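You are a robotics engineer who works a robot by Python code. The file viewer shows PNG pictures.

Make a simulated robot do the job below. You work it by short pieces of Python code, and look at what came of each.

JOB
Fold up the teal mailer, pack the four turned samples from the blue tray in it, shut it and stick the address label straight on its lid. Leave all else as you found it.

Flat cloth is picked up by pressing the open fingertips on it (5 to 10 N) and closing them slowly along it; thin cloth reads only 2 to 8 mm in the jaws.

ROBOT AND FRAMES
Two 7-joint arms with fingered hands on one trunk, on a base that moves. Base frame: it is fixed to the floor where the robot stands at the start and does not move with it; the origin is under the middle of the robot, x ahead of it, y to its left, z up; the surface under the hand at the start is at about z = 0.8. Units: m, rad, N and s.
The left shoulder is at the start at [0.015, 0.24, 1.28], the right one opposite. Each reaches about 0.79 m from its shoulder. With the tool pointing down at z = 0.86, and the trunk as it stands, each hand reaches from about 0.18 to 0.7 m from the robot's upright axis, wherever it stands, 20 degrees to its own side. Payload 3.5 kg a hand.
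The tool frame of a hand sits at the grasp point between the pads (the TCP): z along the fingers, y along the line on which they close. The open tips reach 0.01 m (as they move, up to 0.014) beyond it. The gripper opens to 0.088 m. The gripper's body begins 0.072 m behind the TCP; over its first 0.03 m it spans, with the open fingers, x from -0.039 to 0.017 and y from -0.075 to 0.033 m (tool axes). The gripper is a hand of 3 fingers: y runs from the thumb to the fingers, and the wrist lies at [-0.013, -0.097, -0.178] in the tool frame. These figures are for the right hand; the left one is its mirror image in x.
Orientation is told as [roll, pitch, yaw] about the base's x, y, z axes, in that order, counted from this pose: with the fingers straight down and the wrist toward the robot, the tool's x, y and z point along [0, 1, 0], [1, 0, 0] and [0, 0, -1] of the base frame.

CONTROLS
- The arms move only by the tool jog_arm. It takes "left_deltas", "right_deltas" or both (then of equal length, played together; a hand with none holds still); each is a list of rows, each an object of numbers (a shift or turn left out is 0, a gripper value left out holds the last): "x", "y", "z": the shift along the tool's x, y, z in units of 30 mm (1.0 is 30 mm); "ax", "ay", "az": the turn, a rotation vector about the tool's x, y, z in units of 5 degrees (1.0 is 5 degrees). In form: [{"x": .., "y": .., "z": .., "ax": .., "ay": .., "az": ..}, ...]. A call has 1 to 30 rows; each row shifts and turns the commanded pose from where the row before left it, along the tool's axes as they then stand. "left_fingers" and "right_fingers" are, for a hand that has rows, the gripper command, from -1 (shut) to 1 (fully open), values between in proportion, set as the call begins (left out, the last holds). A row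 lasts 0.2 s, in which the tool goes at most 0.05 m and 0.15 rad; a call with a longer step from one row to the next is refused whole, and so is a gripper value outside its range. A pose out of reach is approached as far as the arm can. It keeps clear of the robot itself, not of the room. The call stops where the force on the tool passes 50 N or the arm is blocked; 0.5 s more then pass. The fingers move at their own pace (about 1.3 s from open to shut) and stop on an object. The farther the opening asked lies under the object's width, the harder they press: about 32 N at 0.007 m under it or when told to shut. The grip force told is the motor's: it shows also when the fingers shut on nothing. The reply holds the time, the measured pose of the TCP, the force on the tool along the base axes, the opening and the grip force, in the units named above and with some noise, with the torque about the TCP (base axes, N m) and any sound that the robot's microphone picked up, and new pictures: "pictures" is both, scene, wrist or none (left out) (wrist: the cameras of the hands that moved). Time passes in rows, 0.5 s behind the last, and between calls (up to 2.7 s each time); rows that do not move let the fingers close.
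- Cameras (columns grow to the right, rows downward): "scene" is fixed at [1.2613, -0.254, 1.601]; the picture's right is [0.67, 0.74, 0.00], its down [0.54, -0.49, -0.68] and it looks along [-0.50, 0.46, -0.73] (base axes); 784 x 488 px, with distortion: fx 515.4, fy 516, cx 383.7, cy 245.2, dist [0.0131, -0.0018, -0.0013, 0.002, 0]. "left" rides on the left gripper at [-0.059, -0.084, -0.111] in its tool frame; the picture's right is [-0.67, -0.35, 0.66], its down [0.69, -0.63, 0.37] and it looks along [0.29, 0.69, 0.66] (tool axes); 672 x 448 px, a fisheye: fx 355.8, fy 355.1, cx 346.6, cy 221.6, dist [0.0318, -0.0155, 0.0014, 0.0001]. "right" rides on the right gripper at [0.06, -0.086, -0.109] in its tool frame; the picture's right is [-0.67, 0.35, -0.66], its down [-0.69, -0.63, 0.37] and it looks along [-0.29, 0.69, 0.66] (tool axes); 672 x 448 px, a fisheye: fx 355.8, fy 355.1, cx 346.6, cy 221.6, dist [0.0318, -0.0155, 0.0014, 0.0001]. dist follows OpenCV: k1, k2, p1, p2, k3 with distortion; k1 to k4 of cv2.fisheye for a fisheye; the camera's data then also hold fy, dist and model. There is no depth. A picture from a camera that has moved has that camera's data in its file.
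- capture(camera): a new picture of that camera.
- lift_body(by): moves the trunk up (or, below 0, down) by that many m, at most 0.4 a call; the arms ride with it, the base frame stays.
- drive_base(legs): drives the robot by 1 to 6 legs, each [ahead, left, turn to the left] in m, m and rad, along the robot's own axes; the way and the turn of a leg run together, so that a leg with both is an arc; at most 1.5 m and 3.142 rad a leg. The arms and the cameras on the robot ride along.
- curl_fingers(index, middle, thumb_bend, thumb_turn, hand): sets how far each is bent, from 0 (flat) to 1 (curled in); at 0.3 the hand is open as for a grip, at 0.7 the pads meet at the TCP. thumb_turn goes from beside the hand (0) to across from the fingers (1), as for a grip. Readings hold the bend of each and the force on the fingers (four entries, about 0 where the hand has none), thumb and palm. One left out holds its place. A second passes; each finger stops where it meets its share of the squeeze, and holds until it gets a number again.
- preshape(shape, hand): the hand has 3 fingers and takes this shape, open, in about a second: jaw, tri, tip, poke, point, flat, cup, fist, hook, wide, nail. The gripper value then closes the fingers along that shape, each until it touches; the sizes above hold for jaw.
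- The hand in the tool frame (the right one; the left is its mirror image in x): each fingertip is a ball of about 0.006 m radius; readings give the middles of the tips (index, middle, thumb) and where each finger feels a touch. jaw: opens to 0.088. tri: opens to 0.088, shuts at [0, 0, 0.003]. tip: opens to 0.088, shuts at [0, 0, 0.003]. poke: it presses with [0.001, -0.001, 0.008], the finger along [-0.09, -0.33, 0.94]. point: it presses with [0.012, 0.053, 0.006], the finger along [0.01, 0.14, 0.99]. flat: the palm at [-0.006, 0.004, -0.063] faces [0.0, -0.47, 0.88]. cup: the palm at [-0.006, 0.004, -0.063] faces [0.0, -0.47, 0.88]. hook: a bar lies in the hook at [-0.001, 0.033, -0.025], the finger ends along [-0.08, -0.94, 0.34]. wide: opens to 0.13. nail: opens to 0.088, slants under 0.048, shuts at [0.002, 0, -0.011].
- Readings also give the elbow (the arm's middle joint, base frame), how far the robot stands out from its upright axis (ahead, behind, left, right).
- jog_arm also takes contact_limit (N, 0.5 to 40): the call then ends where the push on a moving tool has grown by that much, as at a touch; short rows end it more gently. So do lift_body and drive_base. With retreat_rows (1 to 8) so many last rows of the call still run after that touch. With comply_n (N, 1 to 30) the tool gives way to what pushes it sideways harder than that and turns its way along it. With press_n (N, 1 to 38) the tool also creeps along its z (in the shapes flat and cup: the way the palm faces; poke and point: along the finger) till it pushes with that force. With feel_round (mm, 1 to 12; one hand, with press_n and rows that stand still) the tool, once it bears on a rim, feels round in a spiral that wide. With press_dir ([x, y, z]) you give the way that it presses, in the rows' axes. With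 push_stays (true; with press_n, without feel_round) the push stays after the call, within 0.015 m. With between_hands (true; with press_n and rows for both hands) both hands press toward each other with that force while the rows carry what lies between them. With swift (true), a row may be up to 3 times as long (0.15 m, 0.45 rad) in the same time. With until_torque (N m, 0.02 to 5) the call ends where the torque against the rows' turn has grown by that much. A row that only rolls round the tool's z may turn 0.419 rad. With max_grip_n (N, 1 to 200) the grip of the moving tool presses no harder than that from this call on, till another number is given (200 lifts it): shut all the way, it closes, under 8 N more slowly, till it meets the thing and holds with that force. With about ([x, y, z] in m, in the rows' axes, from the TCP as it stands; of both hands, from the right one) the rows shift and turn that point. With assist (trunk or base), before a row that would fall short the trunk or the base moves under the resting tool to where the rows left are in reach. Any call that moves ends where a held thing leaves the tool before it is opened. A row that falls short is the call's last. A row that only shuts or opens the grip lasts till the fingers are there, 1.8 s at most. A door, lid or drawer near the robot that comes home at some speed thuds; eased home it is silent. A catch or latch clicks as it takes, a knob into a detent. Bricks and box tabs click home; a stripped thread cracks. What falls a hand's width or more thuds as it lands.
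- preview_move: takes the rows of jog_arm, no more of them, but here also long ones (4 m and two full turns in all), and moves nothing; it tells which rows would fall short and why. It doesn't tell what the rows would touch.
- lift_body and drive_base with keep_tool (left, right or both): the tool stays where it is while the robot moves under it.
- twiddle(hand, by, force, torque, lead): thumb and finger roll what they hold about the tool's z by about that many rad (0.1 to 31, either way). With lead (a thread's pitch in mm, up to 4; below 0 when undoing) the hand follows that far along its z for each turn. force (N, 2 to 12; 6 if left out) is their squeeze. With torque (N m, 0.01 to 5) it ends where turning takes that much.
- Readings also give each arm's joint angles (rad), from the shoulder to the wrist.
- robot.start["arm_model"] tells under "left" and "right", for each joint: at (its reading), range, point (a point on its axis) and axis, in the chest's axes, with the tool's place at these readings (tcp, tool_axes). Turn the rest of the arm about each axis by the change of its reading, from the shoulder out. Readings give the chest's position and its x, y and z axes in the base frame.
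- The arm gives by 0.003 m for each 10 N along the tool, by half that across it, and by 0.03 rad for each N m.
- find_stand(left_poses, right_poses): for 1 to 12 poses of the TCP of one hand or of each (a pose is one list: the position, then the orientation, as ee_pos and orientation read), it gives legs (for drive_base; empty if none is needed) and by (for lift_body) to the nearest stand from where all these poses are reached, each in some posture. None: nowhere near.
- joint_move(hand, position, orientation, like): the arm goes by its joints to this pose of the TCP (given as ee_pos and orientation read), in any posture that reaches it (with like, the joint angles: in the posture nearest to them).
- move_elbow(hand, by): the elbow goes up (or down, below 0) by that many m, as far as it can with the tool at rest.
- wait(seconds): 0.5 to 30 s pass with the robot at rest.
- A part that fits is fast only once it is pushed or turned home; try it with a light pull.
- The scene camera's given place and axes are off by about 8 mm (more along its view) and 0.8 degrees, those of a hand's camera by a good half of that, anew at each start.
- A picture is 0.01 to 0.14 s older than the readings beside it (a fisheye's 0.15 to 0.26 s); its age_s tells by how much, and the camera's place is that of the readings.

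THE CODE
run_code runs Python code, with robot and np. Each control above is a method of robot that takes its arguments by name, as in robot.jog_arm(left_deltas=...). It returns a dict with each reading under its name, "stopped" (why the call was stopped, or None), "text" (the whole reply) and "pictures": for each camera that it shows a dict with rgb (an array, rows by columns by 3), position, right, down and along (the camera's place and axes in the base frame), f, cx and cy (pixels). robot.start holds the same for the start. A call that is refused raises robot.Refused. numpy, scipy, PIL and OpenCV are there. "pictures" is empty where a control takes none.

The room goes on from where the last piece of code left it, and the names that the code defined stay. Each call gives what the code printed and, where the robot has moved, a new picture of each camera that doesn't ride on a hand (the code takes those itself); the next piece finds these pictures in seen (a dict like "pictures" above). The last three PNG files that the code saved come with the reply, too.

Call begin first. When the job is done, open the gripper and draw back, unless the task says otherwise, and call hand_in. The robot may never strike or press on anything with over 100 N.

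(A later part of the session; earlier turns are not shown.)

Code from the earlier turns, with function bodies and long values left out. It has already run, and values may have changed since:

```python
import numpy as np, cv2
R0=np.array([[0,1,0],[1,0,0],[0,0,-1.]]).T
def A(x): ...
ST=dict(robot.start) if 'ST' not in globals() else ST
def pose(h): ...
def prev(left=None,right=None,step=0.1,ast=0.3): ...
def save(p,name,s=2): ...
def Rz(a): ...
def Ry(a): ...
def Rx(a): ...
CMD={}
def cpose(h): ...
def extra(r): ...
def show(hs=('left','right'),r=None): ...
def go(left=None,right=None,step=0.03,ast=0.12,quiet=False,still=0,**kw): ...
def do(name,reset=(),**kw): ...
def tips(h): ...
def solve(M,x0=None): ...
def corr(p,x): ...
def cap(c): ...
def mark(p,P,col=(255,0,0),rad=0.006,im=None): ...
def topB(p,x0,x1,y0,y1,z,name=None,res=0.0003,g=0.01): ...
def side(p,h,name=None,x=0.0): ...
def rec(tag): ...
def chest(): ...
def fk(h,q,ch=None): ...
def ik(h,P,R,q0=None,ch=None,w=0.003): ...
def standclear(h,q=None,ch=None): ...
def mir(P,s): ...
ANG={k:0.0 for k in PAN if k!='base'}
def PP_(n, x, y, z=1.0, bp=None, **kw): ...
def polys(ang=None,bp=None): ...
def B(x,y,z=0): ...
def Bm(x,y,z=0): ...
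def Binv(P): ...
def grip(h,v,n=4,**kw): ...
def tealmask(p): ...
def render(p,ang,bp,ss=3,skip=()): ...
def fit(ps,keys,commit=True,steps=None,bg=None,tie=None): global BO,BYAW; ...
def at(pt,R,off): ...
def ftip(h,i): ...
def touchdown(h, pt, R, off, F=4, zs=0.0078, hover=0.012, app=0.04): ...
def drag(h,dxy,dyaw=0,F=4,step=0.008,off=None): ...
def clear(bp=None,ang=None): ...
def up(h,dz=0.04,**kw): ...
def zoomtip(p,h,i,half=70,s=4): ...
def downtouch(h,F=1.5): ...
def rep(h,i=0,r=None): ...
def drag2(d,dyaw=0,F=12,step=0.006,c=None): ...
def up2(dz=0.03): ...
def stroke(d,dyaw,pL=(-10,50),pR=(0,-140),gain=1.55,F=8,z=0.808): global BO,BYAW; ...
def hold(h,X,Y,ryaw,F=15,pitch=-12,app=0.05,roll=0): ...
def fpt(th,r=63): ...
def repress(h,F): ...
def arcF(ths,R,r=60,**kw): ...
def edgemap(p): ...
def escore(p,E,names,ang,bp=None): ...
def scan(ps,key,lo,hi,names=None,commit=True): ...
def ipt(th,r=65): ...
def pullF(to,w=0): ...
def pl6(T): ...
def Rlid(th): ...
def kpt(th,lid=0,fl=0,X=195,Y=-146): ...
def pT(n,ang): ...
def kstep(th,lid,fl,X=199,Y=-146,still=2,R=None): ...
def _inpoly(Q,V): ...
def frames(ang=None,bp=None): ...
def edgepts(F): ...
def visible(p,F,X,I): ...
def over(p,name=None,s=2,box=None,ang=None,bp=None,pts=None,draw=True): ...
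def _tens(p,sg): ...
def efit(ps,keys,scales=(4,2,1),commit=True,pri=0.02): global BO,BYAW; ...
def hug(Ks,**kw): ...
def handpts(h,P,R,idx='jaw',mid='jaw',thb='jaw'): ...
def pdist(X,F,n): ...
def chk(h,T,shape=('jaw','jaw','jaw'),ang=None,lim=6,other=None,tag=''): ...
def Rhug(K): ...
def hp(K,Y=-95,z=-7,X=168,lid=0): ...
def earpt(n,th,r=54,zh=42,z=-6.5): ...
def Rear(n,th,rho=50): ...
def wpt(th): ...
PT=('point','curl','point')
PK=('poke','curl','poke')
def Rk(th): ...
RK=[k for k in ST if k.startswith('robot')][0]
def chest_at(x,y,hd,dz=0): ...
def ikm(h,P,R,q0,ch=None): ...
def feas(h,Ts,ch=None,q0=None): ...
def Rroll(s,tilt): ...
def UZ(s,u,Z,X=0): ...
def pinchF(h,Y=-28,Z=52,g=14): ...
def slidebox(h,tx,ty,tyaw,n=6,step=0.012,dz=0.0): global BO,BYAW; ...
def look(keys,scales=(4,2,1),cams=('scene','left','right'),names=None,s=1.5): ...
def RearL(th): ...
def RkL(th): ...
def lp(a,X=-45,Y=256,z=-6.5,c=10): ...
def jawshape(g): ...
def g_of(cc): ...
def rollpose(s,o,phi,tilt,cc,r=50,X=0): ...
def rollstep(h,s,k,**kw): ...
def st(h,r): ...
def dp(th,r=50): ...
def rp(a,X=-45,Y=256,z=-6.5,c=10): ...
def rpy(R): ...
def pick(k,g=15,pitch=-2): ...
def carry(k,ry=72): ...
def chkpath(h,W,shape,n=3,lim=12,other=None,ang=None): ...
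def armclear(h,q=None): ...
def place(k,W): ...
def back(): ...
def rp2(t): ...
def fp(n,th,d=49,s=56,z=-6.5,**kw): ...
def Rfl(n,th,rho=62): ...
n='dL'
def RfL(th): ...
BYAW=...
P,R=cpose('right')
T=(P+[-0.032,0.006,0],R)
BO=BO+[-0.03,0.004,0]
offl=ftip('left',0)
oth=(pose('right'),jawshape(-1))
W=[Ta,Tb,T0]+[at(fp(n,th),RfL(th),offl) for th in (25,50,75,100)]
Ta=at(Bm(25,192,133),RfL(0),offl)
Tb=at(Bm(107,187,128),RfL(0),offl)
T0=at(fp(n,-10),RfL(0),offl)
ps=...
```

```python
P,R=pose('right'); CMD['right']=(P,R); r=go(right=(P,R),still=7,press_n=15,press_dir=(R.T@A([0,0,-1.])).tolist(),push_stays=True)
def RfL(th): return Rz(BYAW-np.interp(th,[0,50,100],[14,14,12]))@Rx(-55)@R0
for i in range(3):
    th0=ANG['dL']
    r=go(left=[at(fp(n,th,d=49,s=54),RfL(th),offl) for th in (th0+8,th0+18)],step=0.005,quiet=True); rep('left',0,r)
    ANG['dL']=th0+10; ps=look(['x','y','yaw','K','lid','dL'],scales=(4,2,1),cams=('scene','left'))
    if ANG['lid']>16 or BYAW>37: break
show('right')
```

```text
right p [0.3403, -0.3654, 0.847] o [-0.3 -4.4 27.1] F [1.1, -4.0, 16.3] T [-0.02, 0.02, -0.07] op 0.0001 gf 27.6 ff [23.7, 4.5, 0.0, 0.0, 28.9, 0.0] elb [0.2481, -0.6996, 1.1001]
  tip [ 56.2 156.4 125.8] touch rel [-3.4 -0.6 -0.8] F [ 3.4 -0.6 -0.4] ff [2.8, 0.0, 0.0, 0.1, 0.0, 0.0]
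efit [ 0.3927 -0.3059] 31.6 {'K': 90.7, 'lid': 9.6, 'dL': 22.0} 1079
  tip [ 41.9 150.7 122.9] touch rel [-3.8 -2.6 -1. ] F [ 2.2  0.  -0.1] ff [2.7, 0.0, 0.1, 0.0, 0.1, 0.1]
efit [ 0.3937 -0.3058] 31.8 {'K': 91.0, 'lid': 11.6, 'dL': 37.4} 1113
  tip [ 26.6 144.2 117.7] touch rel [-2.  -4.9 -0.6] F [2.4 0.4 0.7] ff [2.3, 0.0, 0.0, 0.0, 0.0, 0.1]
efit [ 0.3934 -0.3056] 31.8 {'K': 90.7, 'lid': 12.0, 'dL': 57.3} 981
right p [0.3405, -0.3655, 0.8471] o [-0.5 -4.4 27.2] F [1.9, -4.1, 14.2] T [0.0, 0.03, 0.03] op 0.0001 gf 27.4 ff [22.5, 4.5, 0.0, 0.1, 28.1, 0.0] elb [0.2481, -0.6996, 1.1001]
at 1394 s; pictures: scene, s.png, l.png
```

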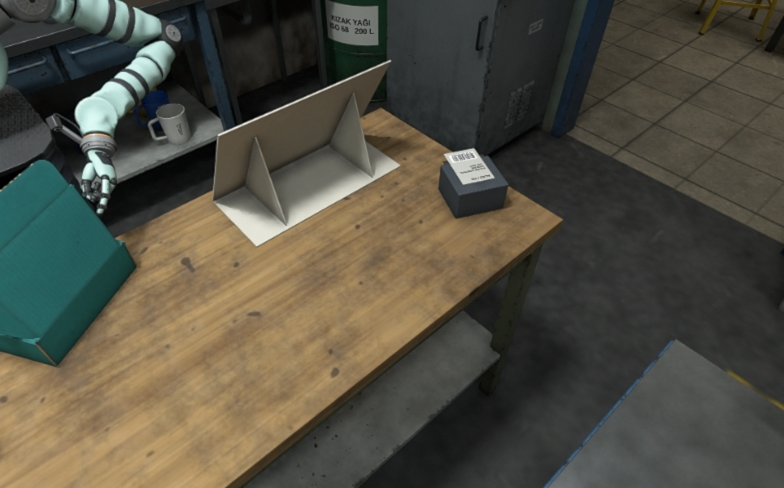

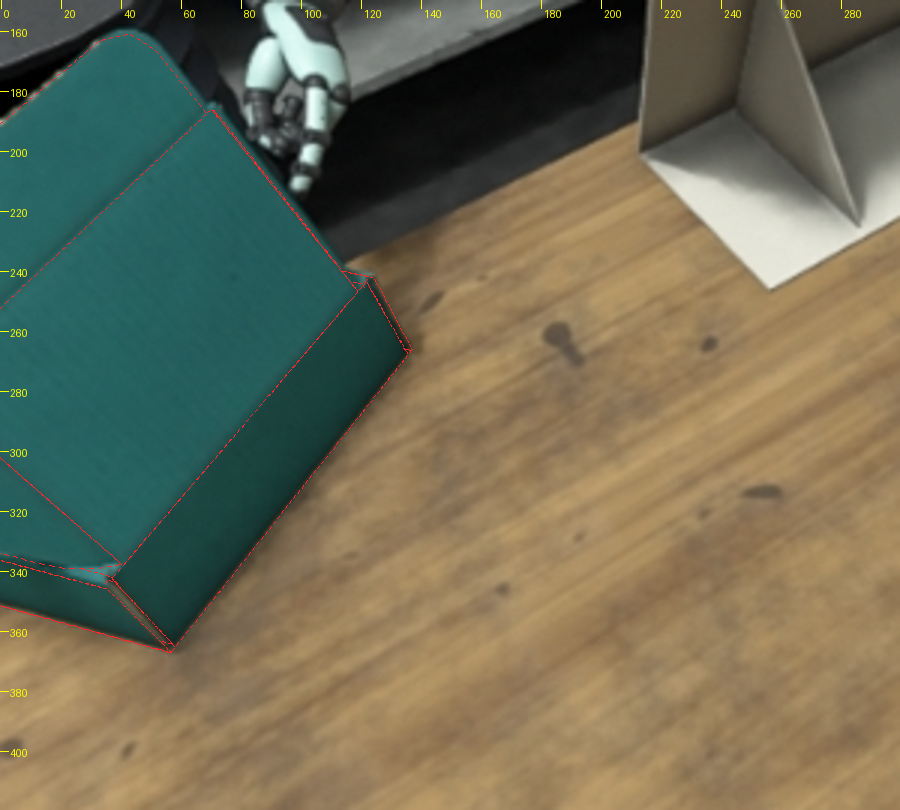

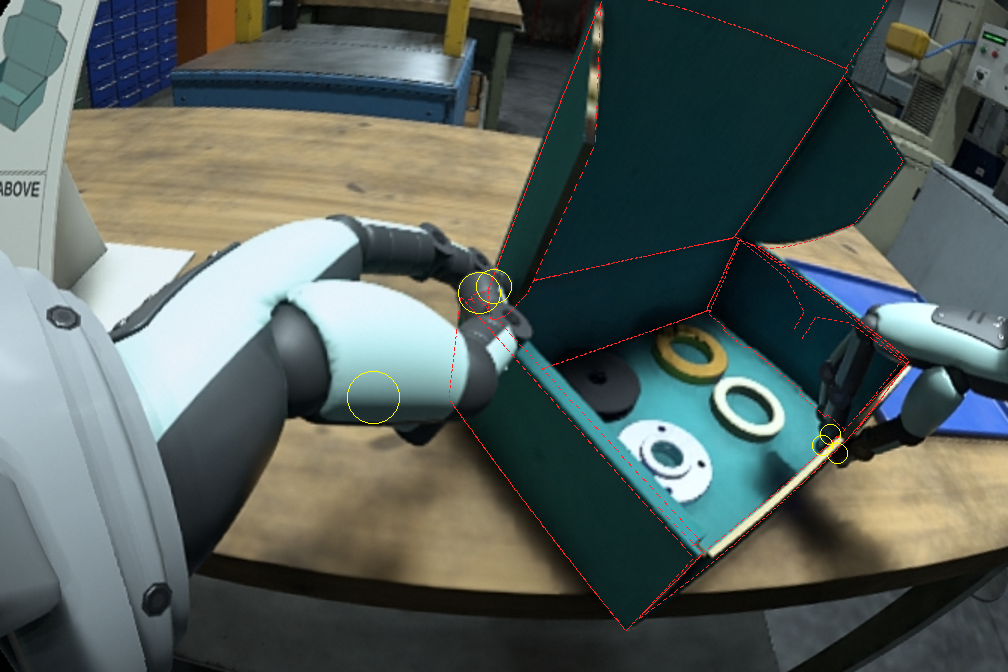

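```python
for ths,ld in (((65,73),10),((81,89),7),((97,),5)):
    r=go(left=[at(fp(n,th,d=48,s=58,lid=ld),RfL(th),offl) for th in ths],step=0.006,quiet=True); print(ths[-1],end=''); rep('left',0,r)
ANG.update(dL=96,lid=8); ps=look(['x','y','yaw','K','lid','dL'],scales=(4,2,1),cams=('scene','left')); over(ps['left'],'a.png',s=1.5)
r=go(left=[at(fp(n,80),RfL(80),offl),at(fp(n,55)+Rz(BYAW)@A([-0.005,0.02,0]),RfL(80),offl)],step=0.012,quiet=True)
ANG.update(dL=63); ps=look(['x','y','yaw','K','lid','dL','dR'],scales=(6,4,2,1),cams=('scene','left'))
```

```text
73  tip [ 21.8 130.7 122.3] touch rel [ 2.2 -6.9  1.6] F [1.4 2.1 0.3] ff [1.9, 0.1, 0.0, 0.0, 0.1, 0.0]
89  tip [ 18.9 117.3 123.7] touch rel [ 2.7 -7.6  1.1] F [0.2 0.7 0.7] ff [1.6, 0.0, 0.0, 0.1, 0.0, 0.1]
97  tip [ 20.6 109.6 125.1] touch rel [ 2.2 -7.1  1.6] F [0.5 1.6 0.5] ff [2.0, 0.1, 0.0, 0.0, 0.0, 0.0]
efit [ 0.393  -0.3065] 31.5 {'K': 88.6, 'lid': 5.7, 'dL': 100.7} 1030
efit [ 0.394  -0.3047] 31.8 {'K': 90.6, 'lid': 1.1, 'dL': 64.8, 'dR': 65.8} 1204
at 1400 s; pictures: scene, a.png, s.png, l.png
```

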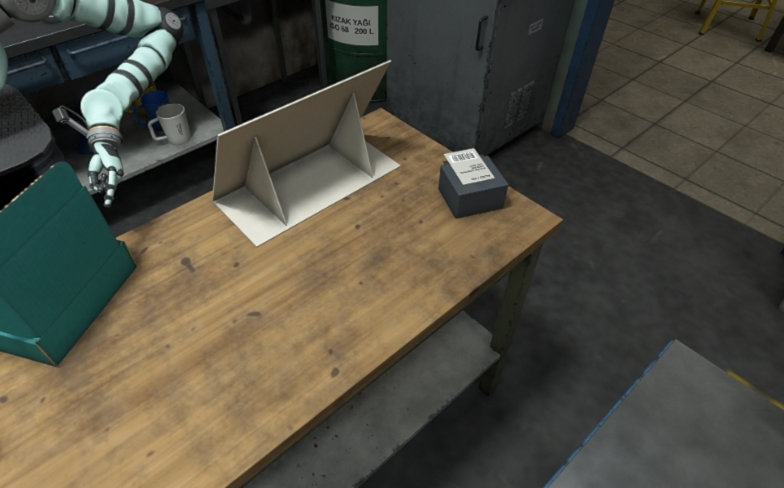

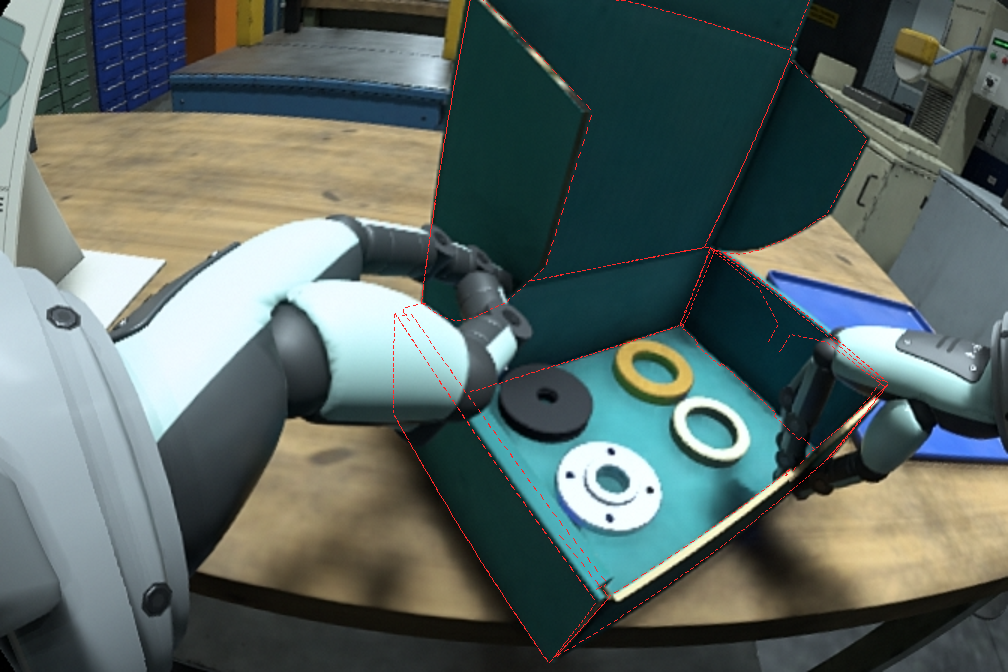

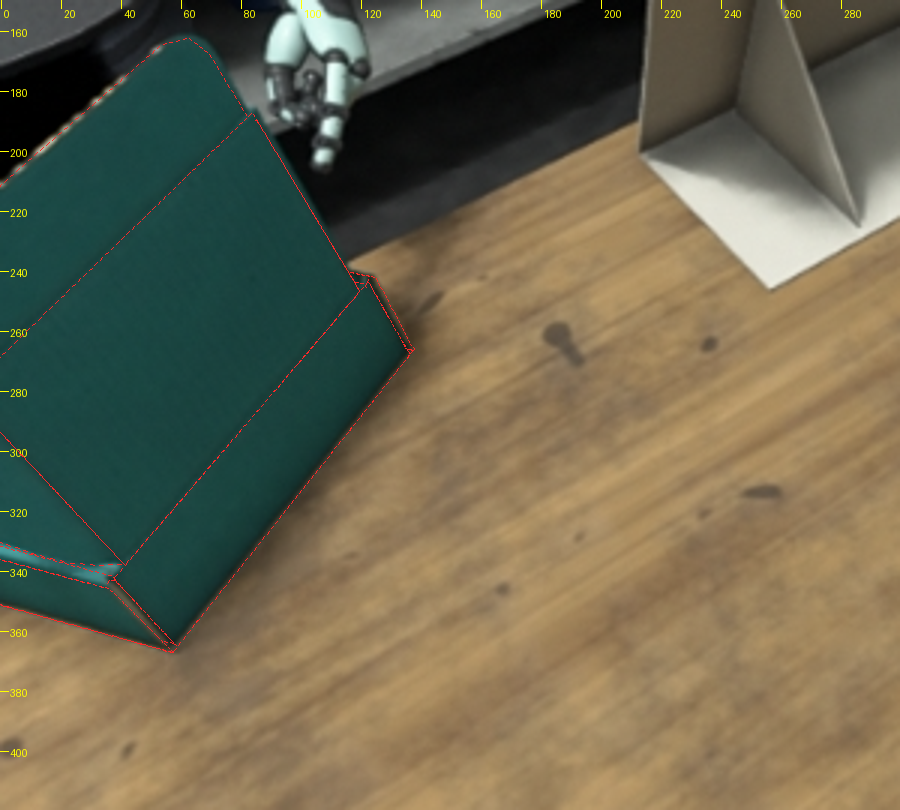

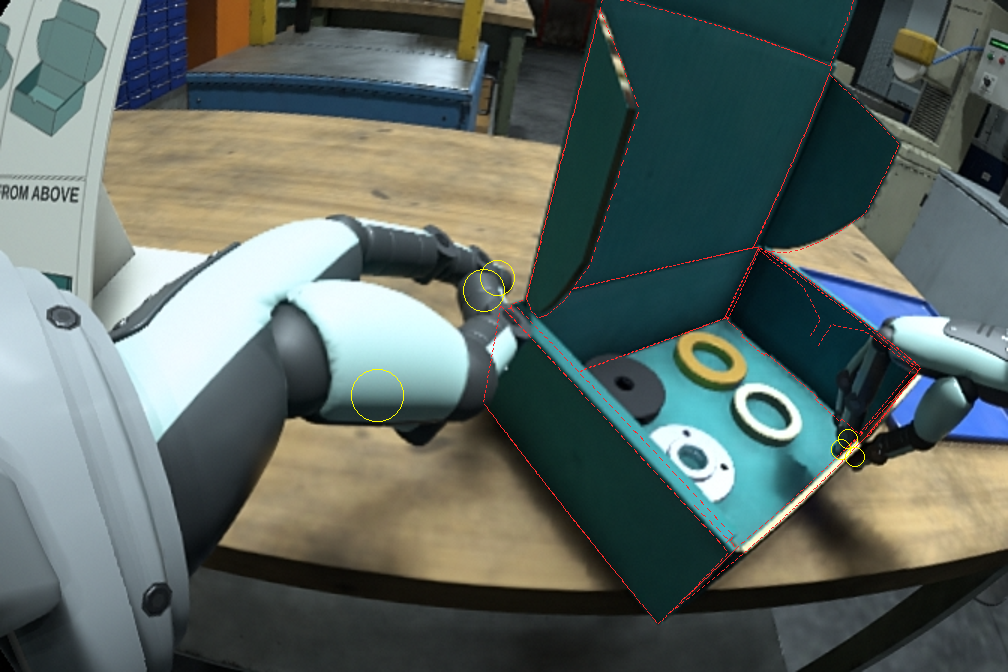

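```python
repress('right',1); CMD['right']=pose('right'); grip('right',-0.4,5); up('right',0.06,step=0.02,quiet=True)
do('preshape',shape='point',hand='right'); do('wait',seconds=1.0)
ps=look(['x','y','yaw','K','lid','F','tuck'],scales=(3,2,1))
offi=ftip('right',0); offl=ftip('left',0); print(offi,offl)
def Rsup(): return Rz(BYAW-48)@Rx(85)@R0
def Rtk(th): return Rz(BYAW-40)@Ry(np.interp(th,[0,100],[-3,-18]))@R0
def sp(s,ld,Y=5): return PP_('lid',150.5+s,Y,8.3,lid=ld)
def tp(th,ld,t=56,Y=15): return PP_('tuck',301+t,Y,-6.3,lid=ld,tuck=th)
for th,s in ((0,133),(30,133),(60,130),(80,115),(100,108)):
    TR=at(sp(s,6),Rsup(),offi); TL=at(tp(th,6),Rtk(th),offl)
    chk('right',TR,PT,ang=dict(lid=6,tuck=th),other=(TL,PT),tag=('R',th),lim=10); chk('left',TL,PT,ang=dict(lid=6,tuck=th),tag=('L',th),lim=10)
for rb in ((-0.02,-0.31,0,0),(-0.10,-0.33,0,0),(-0.08,-0.38,15,0),(-0.08,-0.38,15,0.1)):
    ch=chest_at(*rb); print(rb)
    print(' R',feas('right',[at(sp(s,6),Rsup(),offi) for s in (133,108)],ch)); print(' L',feas('left',[at(tp(th,6)+[0,0,dz],Rtk(th),offl) for th,dz in ((-15,0.03),(0,0),(50,0),(100,0))],ch))
```

```text
tip [-75.5 -22.   44.9] touch rel [-2.   0.9 -0.2] F [-1.  -1.6  0.5] ff [22.4, 4.7, 0.0, 0.0, 26.9, 0.0]
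   [0.0044, 0.0022, 0.0027]
efit [ 0.3951 -0.3053] 31.6 {'K': 91.6, 'lid': -0.7, 'F': 87.4, 'tuck': 5.1} 1668
[0.0125 0.0529 0.0005] [-0.0124  0.0531  0.0001]
('R', 0) {'index1-lid': 10, 'index2-lid': 0}
('L', 0) {'index1-tuck': 2, 'index2-tuck': 1, 'middle0-tuck': 4, 'middle1-tuck': 4, 'thumb3-tuck': 10}
('R', 30) {'index1-lid': 10, 'index2-lid': 0}
('L', 30) {'index1-tuck': 7, 'index2-tuck': 1, 'middle0-tuck': 8, 'middle1-tuck': 8}
('R', 60) {'index1-lid': 10, 'index2-lid': 0}
('L', 60) {'index2-tuck': 0}
('R', 80) {'index1-lid': 10, 'index2-lid': 0}
('L', 80) {'index2-tuck': 0}
('R', 100) {'index1-lid': 10, 'index2-lid': 0, 'index0-tuck': 10, 'palmA-tuck': 10, 'thumb2-tuck': 10, 'thumb2-other': 7, 'thumb3-other': 9}
('L', 100) {'index2-tuck': 0}
(-0.02, -0.31, 0, 0)
 R 0/0.46j4 0/0.54j4
 L 0/0.24j4/s22 0/0.20j4/s22 0/0.07j4/s19 0/0.07j4/s15
(-0.1, -0.33, 0, 0)
 R 0/0.57j2 0/0.54j2
 L 0/0.51j4/s25 0/0.46j4/s24 0/0.29j4/s24 0/0.26j4/s23
(-0.08, -0.38, 15, 0)
 R 0/0.53j2 0/0.49j2
 L 0/0.65j4/s25 0/0.59j4/s25 0/0.38j4/s28 0/0.34j4/s27
(-0.08, -0.38, 15, 0.1)
 R 0/0.35j2 0/0.35j2
 L 0/0.66j4/s25 0/0.64j4/s25 0/0.48j4/s28 0/0.51j4/s28
at 1408 s; pictures: scene, s.png, l.png, r.png
```

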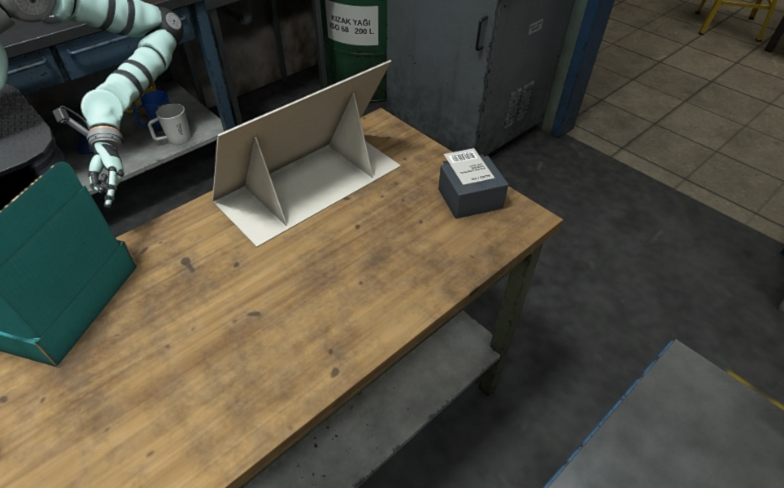

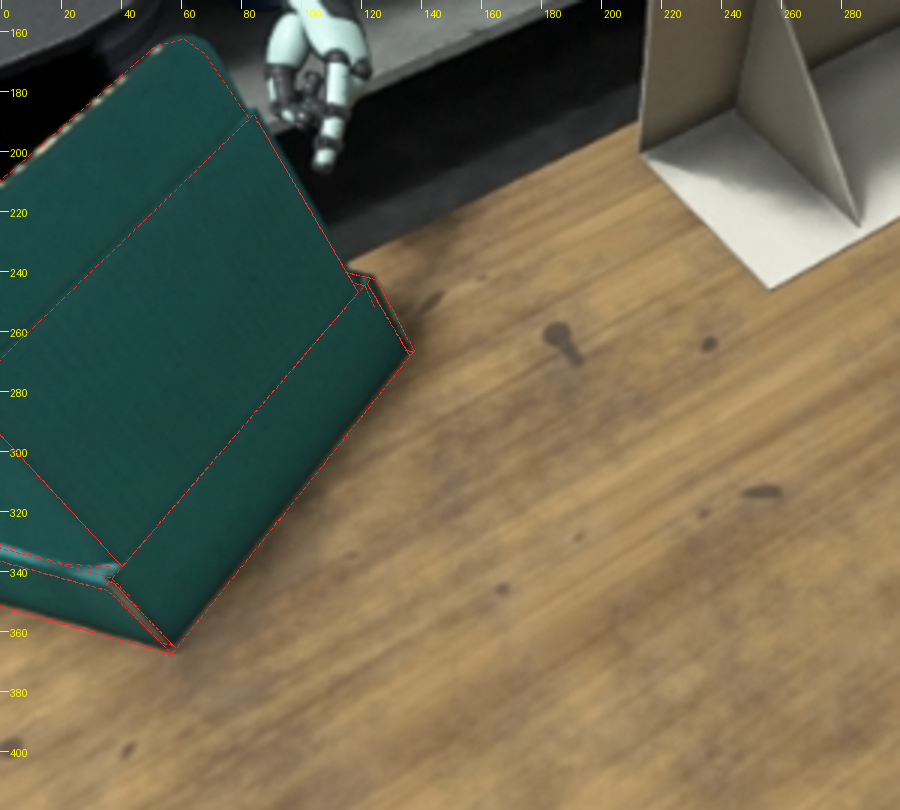

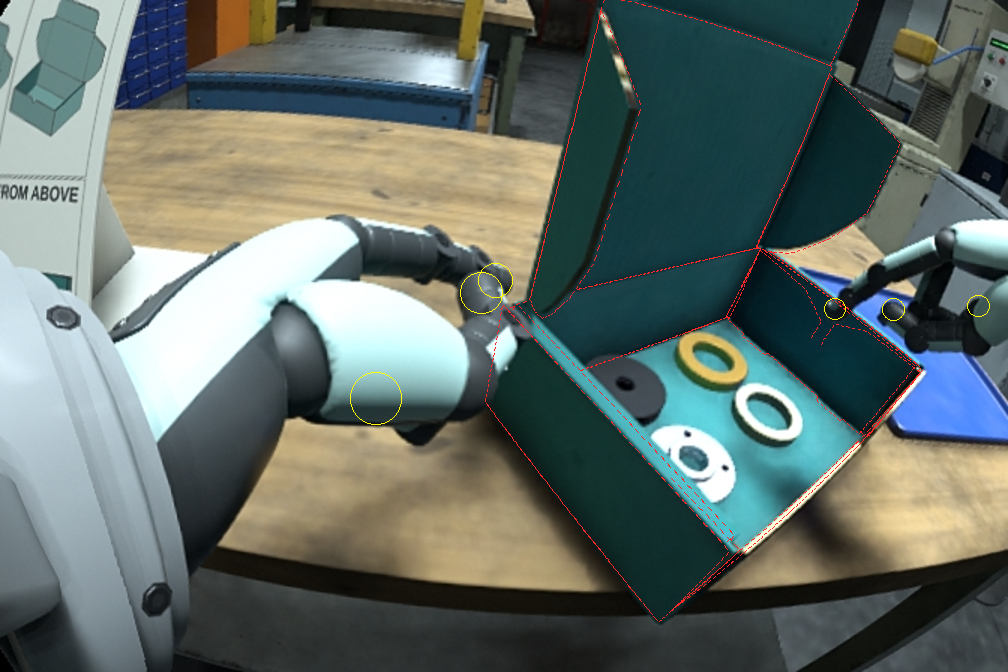

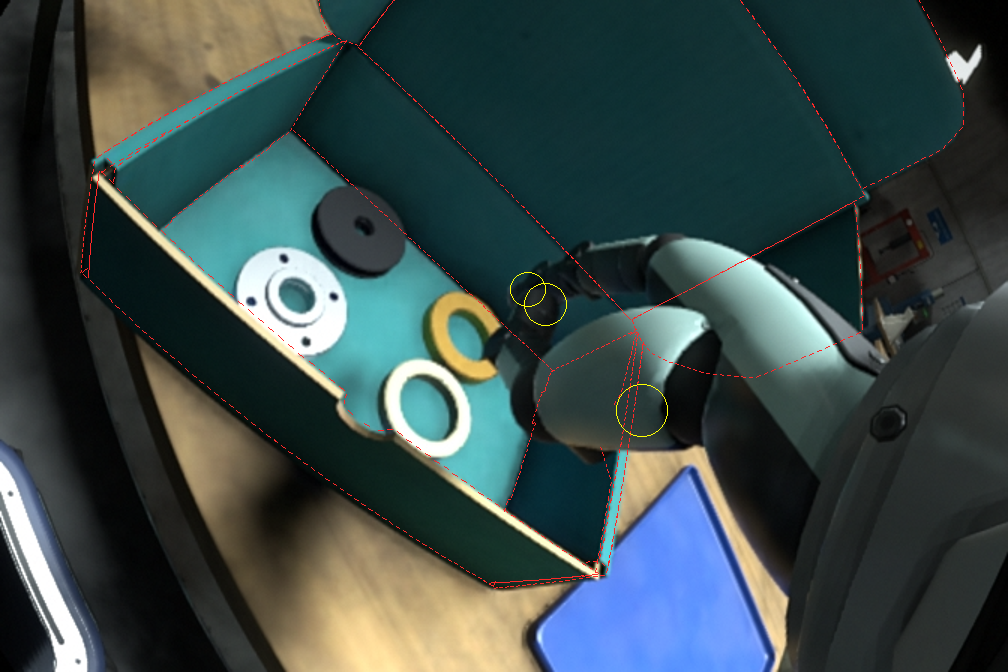

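```python
import inspect, os
print(PT,PK); print({k:round(v,1) for k,v in ANG.items()},BO,BYAW); show(); print(ST[RK])
ps=look(['x','y','yaw','K','lid','dL','dR','tuck'],scales=(2,1))
save(ps['scene'],'s.png',2)
```

```text
('point', 'curl', 'point') ('poke', 'curl', 'poke')
{'F': 87.4, 'K': 91.6, 'lid': -0.7, 'tuck': 5.1, 'eFL': 90, 'eKL': 90, 'oL': 89.1, 'sL': 89.4, 'iL': 88.7, 'dL': 64.8, 'eFR': 90, 'eKR': 90, 'oR': 88.6, 'sR': 84.0, 'iR': 95.1, 'dR': 65.8, 'tilt': 0.0, 'roll': 0.0, 'z': 0.0} [ 0.3951 -0.3053  0.8   ] 31.61433705549343
left p [0.2856, -0.1594, 0.9157] o [-55.2   0.1  19.1] F [0.0, -0.2, -0.3] T [0.02, 0.0, -0.04] op 0.0 gf 0.0 ff [0.1, 0.0, 0.0, 0.0, 0.0, 0.1] elb [-0.0173, 0.1879, 1.058]
right p [0.3403, -0.368, 0.9082] o [-0.3 -4.1 27.2] F [0.6, 0.1, 0.8] T [-0.02, 0.0, 0.03] op 0.0 gf 0.1 ff [0.0, 0.0, 0.1, 0.0, 0.0, 0.1] elb [0.2625, -0.7087, 1.1373]
[-0.0184, -0.3086, 0.004]
efit [ 0.395  -0.3051] 31.7 {'K': 92.0, 'lid': -1.0, 'dL': 63.6, 'dR': 66.8, 'tuck': 4.7} 1678
at 1409 s; pictures: scene, l.png, r.png, s.png
```

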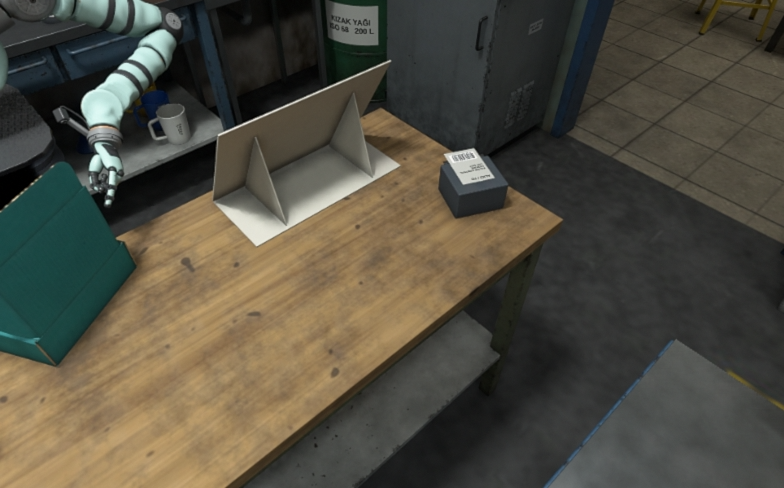

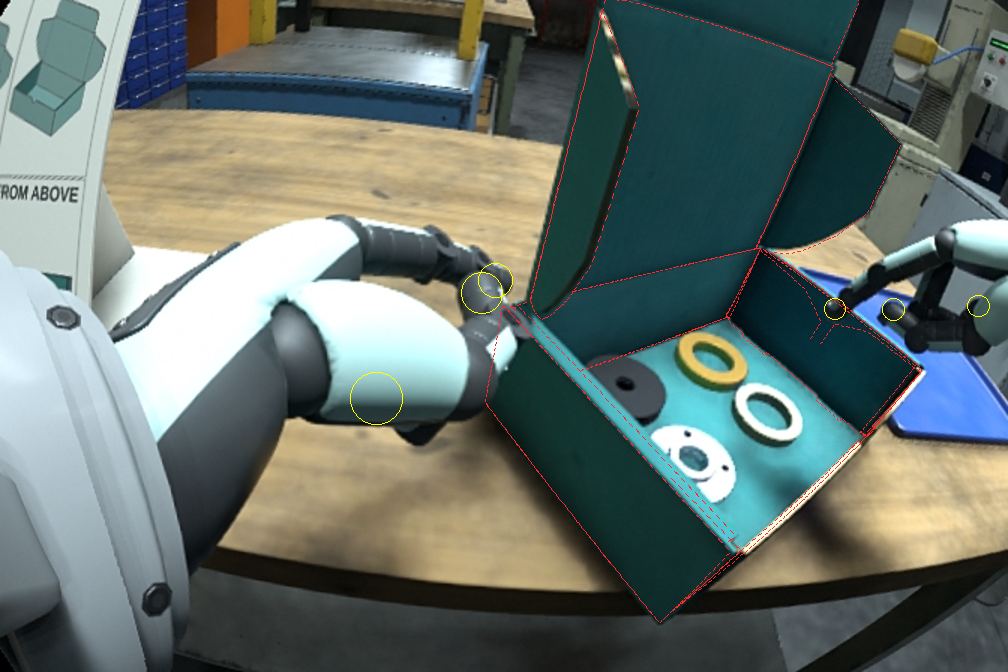

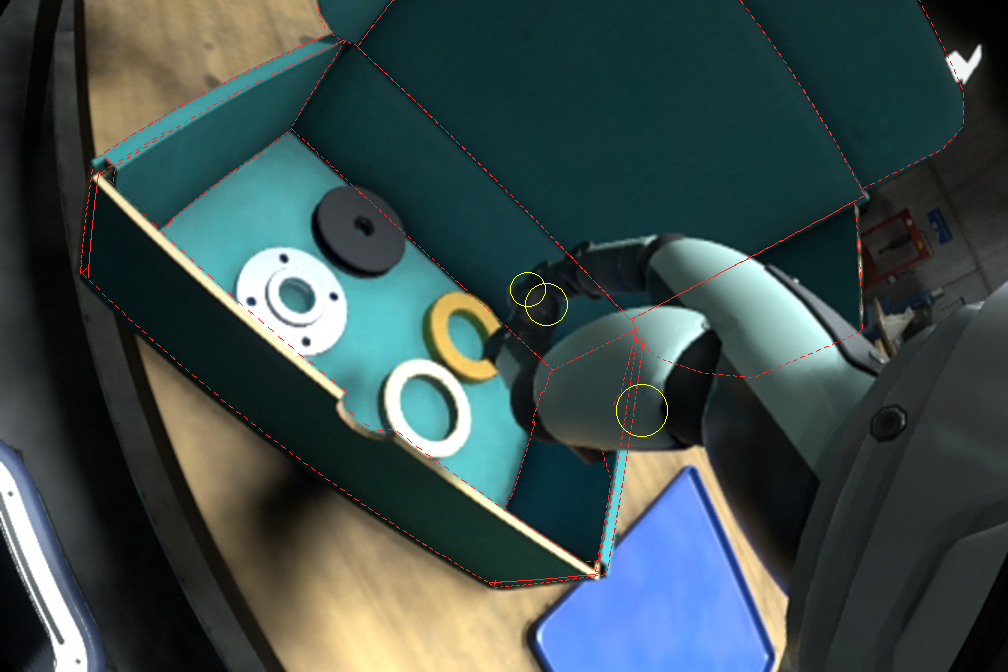

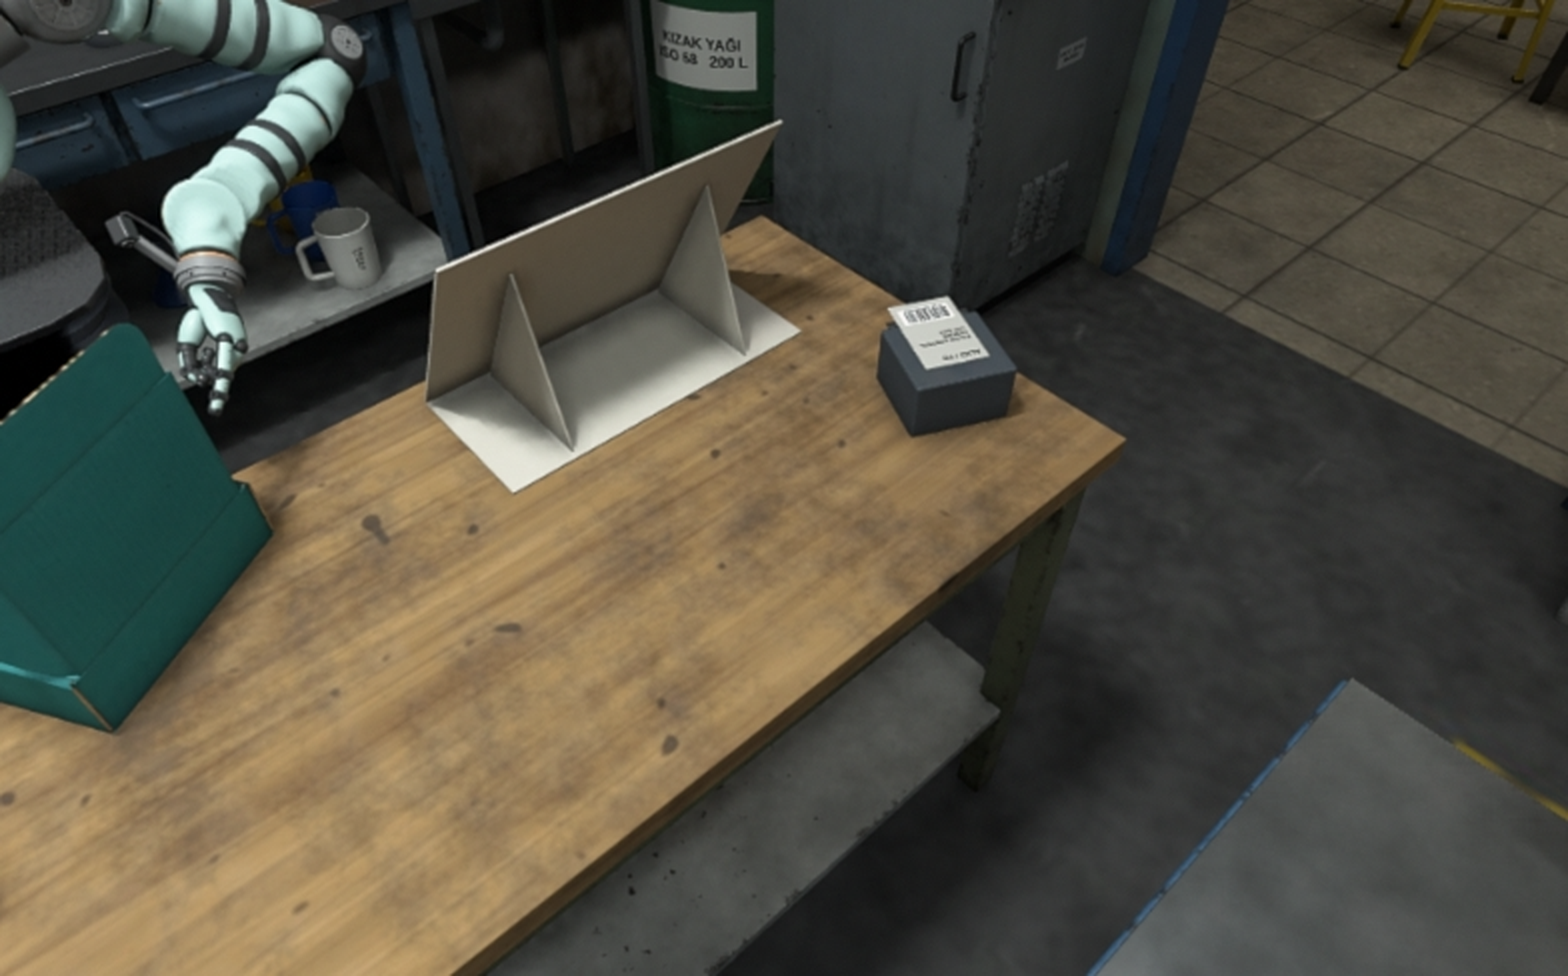

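```python
TL=[at(tp(th,6),Rtk(th),offl) for th in (-15,15,45,75,100)]
TR=[at(sp(s,6),Rsup(),offi) for s in (133,108)]
for T in TL: print(T[0].round(3))
for T in TR: print(T[0].round(3))
print(ST['chest position'],ST['left_joint angles'],ST['right_joint angles'])
for (x,y,hd,dz) in [(-0.018,-0.309,0,0),(-0.08,-0.38,15,0),(-0.08,-0.38,15,0.08),(-0.06,-0.42,20,0),(-0.06,-0.42,20,0.08),(-0.1,-0.42,20,0.05)]:
    ch=chest_at(x,y,hd,dz)
    print((x,y,hd,dz),'L',feas('left',TL,ch),'| R',feas('right',TR,ch))
print(ST.get('trunk travel'), ST['text'] if 'text' in ST else '')
```

```text
[ 0.394 -0.237  1.075]
[ 0.37  -0.252  1.073]
[ 0.349 -0.265  1.054]
[ 0.337 -0.273  1.024]
[ 0.338 -0.274  0.996]
[ 0.383 -0.262  0.992]
[ 0.386 -0.26   0.967]
[-0.0287, -0.3055, 1.2218] [-0.14, 1.059, -0.712, 2.452, -0.126, -0.742, 2.384] [1.082, 0.86, -1.487, 2.313, 0.747, -1.48, 1.843]
(-0.018, -0.309, 0, 0) L 0/0.22j4/s20 0/0.14j4/s21 0/0.07j4/s20 0/0.05j4/s16 0/0.07j4/s15 | R 0/0.45j4 0/0.53j4
(-0.08, -0.38, 15, 0) L 0/0.63j4/s24 0/0.51j4/s26 0/0.39j4/s28 0/0.33j4/s28 0/0.33j4/s27 | R 0/0.53j2 0/0.49j2
(-0.08, -0.38, 15, 0.08) L 0/0.66j4/s24 0/0.55j4/s26 0/0.45j4/s28 0/0.43j4/s28 0/0.47j4/s28 | R 0/0.37j2 0/0.36j2
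(-0.06, -0.42, 20, 0) L 0/0.61j4/s24 0/0.48j4/s26 0/0.36j4/s28 0/0.29j4/s28 0/0.29j4/s28 | R 0/0.48j2 0/0.42j2
(-0.06, -0.42, 20, 0.08) L 0/0.64j4/s24 0/0.52j4/s26 0/0.42j4/s28 0/0.39j4/s28 0/0.43j4/s28 | R 0/0.25j2 0/0.23j2
(-0.1, -0.42, 20, 0.05) L 0/0.81j4/s24 0/0.67j4/s26 0/0.55j4/s28 0/0.50j4/s28 0/0.52j4/s28 | R 0/0.36j2 0/0.34j2
None time_s: 1409.0
left_ee_pos: [0.2856, -0.1594, 0.9157]
left_orientation: [-0.964, -0.001, 0.333]
left_contact_force: [0.3, -0.6, -0.8]
left_mean force: [-0.26, -0.24, 0.04]
left_wrist_torque: [0.02, 0.01, -0.03]
left_opening: 0.0
left_gripper_force: 0.1
left_shape: point
left_bend: [0.29, 1.0, 0.98, 0.87]
left_finger forces: [0.0, 0.0, 0.1, 0.0, 0.0, 0.1]
left_fingertips: [[-0.0124, 0.0531, 0.0001], [0.0075, -0.0066, -0.0488], [-0.0157, 0.0259, -0.0216]]
left_joint angles: [-0.14, 1.059, -0.712, 2.452, -0.126, -0.742, 2.384]
left_elbow: [-0.0173, 0.1879, 1.058]
right_ee_pos: [0.3403, -0.368, 0.9082]
right_orientation: [-0.006, -0.071, 0.475]
right_contact_force: [0.5, -0.9, -0.5]
right_mean force: [0.01, 0.07, 0.07]
right_wrist_torque: [0.01, -0.02, 0.0]
right_opening: 0.0
right_gripper_force: 0.0
right_shape: point
right_bend: [0.29, 1.0, 0.99, 0.87]
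right_finger forces: [0.1, 0.0, 0.0, 0.1, 0.0, 0.0]
right_fingertips: [[0.0125, 0.0529, 0.0005], [-0.0081, -0.0056, -0.0486], [0.0145, 0.0259, -0.0232]]
right_joint angles: [1.082, 0.86, -1.487, 2.313, 0.747, -1.48, 1.843]
right_elbow: [0.2625, -0.7087, 1.1373]
trunk travel left (down, up): [-0.297, 0.157]
robot x, y, heading: [-0.0184, -0.3086, 0.004]
stands out: [0.411, 0.261, 0.567, 0.47]
chest position: [-0.0287, -0.3055, 1.2218]
chest axes: [[0.9977, 0.0014, -0.0679], [-0.0014, 1.0, -0.0005], [0.0679, 0.0006, 0.9977]]
at 1409 s; pictures: none, as the robot has not moved
```

```python
def drive_to(x,y,hd,**kw):
    bx,by,bh=ST[RK]; d=A([x-bx,y-by]); dh=np.radians(hd)-bh
    # a leg is an arc: undo the turn so that it ends at the wanted place
    c,s=np.cos(bh),np.sin(bh); l=A([c*d[0]+s*d[1],-s*d[0]+c*d[1]])
    r=do('drive_base',legs=[[float(l[0]),float(l[1]),0.0],[0.0,0.0,float(dh)]],**kw); print(ST[RK],r['stopped']); return r
PL,RL=cpose('left'); PR,RR=cpose('right')
r=go(left=(PL+[-0.02,0.02,0.06],RL),right=(PR+[-0.01,0,0.05],RR))
r=drive_to(-0.07,-0.40,18); show(); print(standclear('left'),ST['stands out'])
r=do('lift_body',by=0.04); show()
```

```text
>> left hand out of reach, approached as far as the arm can: row 1 (row 1: joint 4 at its end (1 is at the shoulder); short by 0.004 m and 0.0 rad)
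left p [0.2796, -0.155, 0.9331] o [-55.1  -0.1  18.9] F [0.6, 0.7, -0.5] T [0.0, -0.02, 0.02] op 0.0 gf 0.0 ff [0.0, 0.0, 0.1, 0.0, 0.0, 0.0] elb [-0.0332, 0.1866, 1.0599]
right p [0.3377, -0.3686, 0.9219] o [-0.3 -4.1 27.1] F [0.2, 0.4, -0.4] T [0.0, 0.0, -0.02] op 0.0 gf 0.1 ff [0.1, 0.0, 0.0, 0.0, 0.0, 0.1] elb [0.2635, -0.7104, 1.1474]
[-0.0753, -0.3956, 0.31] None
left p [0.1674, -0.1634, 0.9335] o [-55.2   0.1  36.5] F [1.4, -0.3, -0.3] T [0.04, -0.02, 0.0] op 0.0 gf 0.1 ff [0.1, 0.0, 0.1, 0.0, 0.0, 0.1] elb [-0.2309, 0.0682, 1.06]
right p [0.2868, -0.3505, 0.922] o [-0.4 -4.1 44.6] F [-0.4, 0.4, -0.5] T [0.01, -0.02, -0.03] op 0.0 gf 0.0 ff [0.1, 0.1, 0.1, 0.1, 0.1, 0.0] elb [0.3184, -0.7001, 1.1434]
0.252 [0.408, 0.253, 0.566, 0.472]
left p [0.1686, -0.1637, 0.9725] o [-55.2   0.1  36.5] F [0.0, -0.3, 0.7] T [0.01, 0.0, 0.05] op 0.0 gf 0.0 ff [0.0, 0.1, 0.1, 0.0, 0.0, 0.0] elb [-0.2741, -0.0226, 1.0429]
right p [0.2852, -0.3503, 0.9617] o [-0.4 -4.  44.6] F [-0.5, 0.1, -0.3] T [0.0, -0.01, -0.02] op 0.0 gf 0.1 ff [0.0, 0.0, 0.0, 0.1, 0.1, 0.0] elb [0.2526, -0.7182, 1.0871]
at 1413 s; pictures: scene
```

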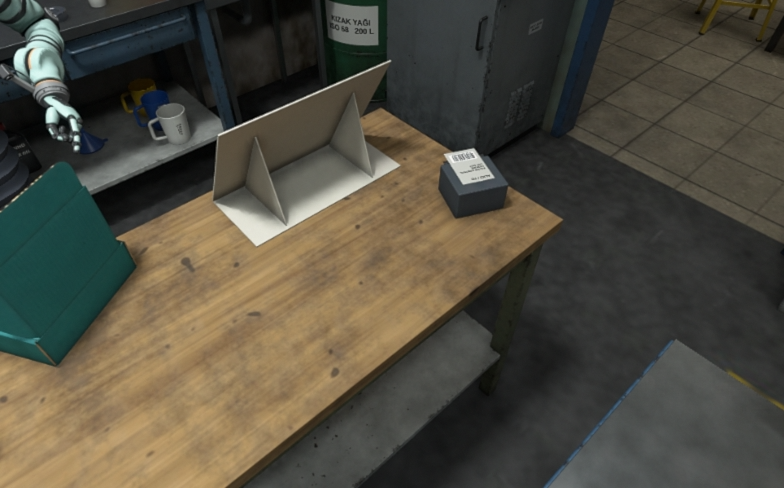

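```python
ex=Rz(BYAW)@A([1,0,0]); ey=Rz(BYAW)@A([0,1,0]); ez=A([0,0,1.])
T0=at(tp(-20,3),Rtk(-15),offl)
WL=[(A([0.27,-0.17,1.03]),Rz(10)@Rx(-25)@R0),(A([0.35,-0.19,1.125]),Rtk(-15)),(T0[0]+[0,0,0.05],T0[1]),T0]
S0=at(sp(133,1)-0.012*ex,Rsup(),offi)
WR=[(A([0.29,-0.35,0.97]),Rz(20)@Rx(40)@R0),(S0[0]-0.05*ex-0.02*ey,S0[1]),S0]
chkpath('left',WL,PT,lim=20); chkpath('right',WR,PT,lim=20,other=(T0,PT))
print(feas('left',WL)); print(feas('right',WR))
prev(left=WL); prev(right=WR)
```

```text
{'index2-tuck': (9, 3), 'index1-tuck': (9, 3), 'middle0-tuck': (3, 3), 'middle1-tuck': (0, 3), 'middle2-tuck': (5, 3), 'thumb2-tuck': (10, 3), 'thumb3-tuck': (0, 3), 'index0-tuck': (15, 3)}
{'index2-lid': (17, 2)}
0/0.22j4/s23 0/0.47j4/s23 0/0.73j4/s24 0/0.73j4/s23
0/0.23j4 0/0.39j2 0/0.33j2
every row is in reach
left fingertips at the last pose, as now bent (base frame): [[0.456, -0.25, 1.078], [0.398, -0.221, 1.123], [0.428, -0.249, 1.098]]
every row is in reach
right fingertips at the last pose, as now bent (base frame): [[0.434, -0.276, 1.007], [0.363, -0.307, 0.991], [0.402, -0.29, 1.012]]
at 1413 s; pictures: scene
```

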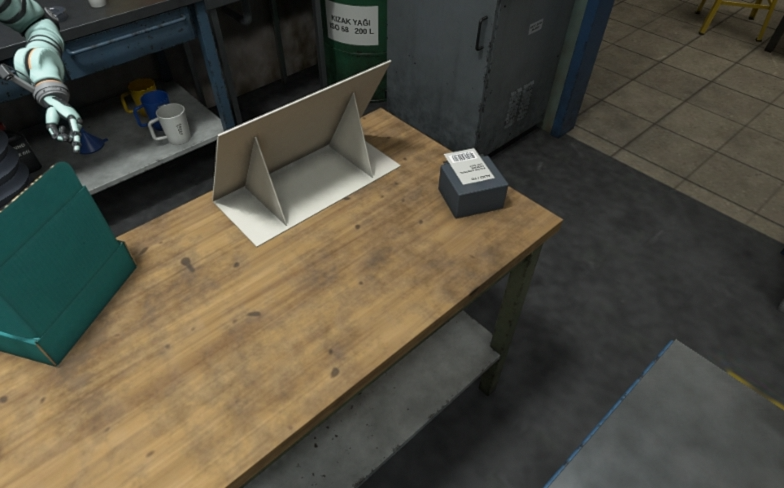

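```python
def Rtk(th): return Rz(BYAW-40)@Ry(np.interp(th,[0,100],[7,-18]))@R0
T0=at(tp(-16,2,t=58),Rtk(-15),offl)
WL=[(A([0.27,-0.17,1.03]),Rz(10)@Rx(-25)@R0),(A([0.35,-0.19,1.125]),Rtk(-15)),(T0[0]+[0,0,0.045],T0[1]),T0]
w=chkpath('left',WL,PT,lim=20); print(feas('left',WL+[at(tp(th,6),Rtk(th),offl) for th in (15,45,75,100)]))
if min(v[0] for v in w.values())>=3:
    r=go(right=WR[:2],step=0.025); assert not r['short'] and not r['stopped']
    r=go(left=WL[:3],step=0.025); assert not r['short'] and not r['stopped']
    ps=look(['x','y','yaw','K','lid','dL','dR','tuck'],scales=(2,1))
```

```text
{'index2-tuck': (10, 3), 'index1-tuck': (12, 3), 'middle0-tuck': (11, 3), 'middle1-tuck': (10, 3), 'middle2-tuck': (13, 3), 'thumb2-tuck': (13, 3), 'thumb3-tuck': (6, 3)}
0/0.22j4/s23 0/0.60j4/s23 0/0.89j4/s24 0/0.88j4/s23 0/0.66j4/s27 0/0.49j4/s28 0/0.41j4/s29 0/0.41j4/s28
right p [0.3498, -0.305, 0.9944] o [ 85.1  -0.2 -16. ] F [0.7, 0.7, -0.1] T [-0.02, 0.04, -0.04] op 0.0 gf 0.0 ff [0.1, 0.0, 0.0, 0.1, 0.0, 0.0] elb [-0.0116, -0.6344, 0.9618]
left p [0.4066, -0.229, 1.1337] o [ 0.1  7.  -8.5] F [0.1, 0.1, 0.3] T [-0.01, -0.04, -0.01] op 0.0 gf 0.0 ff [0.0, 0.0, 0.0, 0.1, 0.0, 0.0] elb [0.1516, -0.0097, 1.2228]
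efit [ 0.3931 -0.3048] 31.8 {'K': 92.0, 'lid': -0.7, 'dL': 63.8, 'dR': 65.2, 'tuck': 1.8} 1466
at 1422 s; pictures: scene, s.png, l.png, r.png
```

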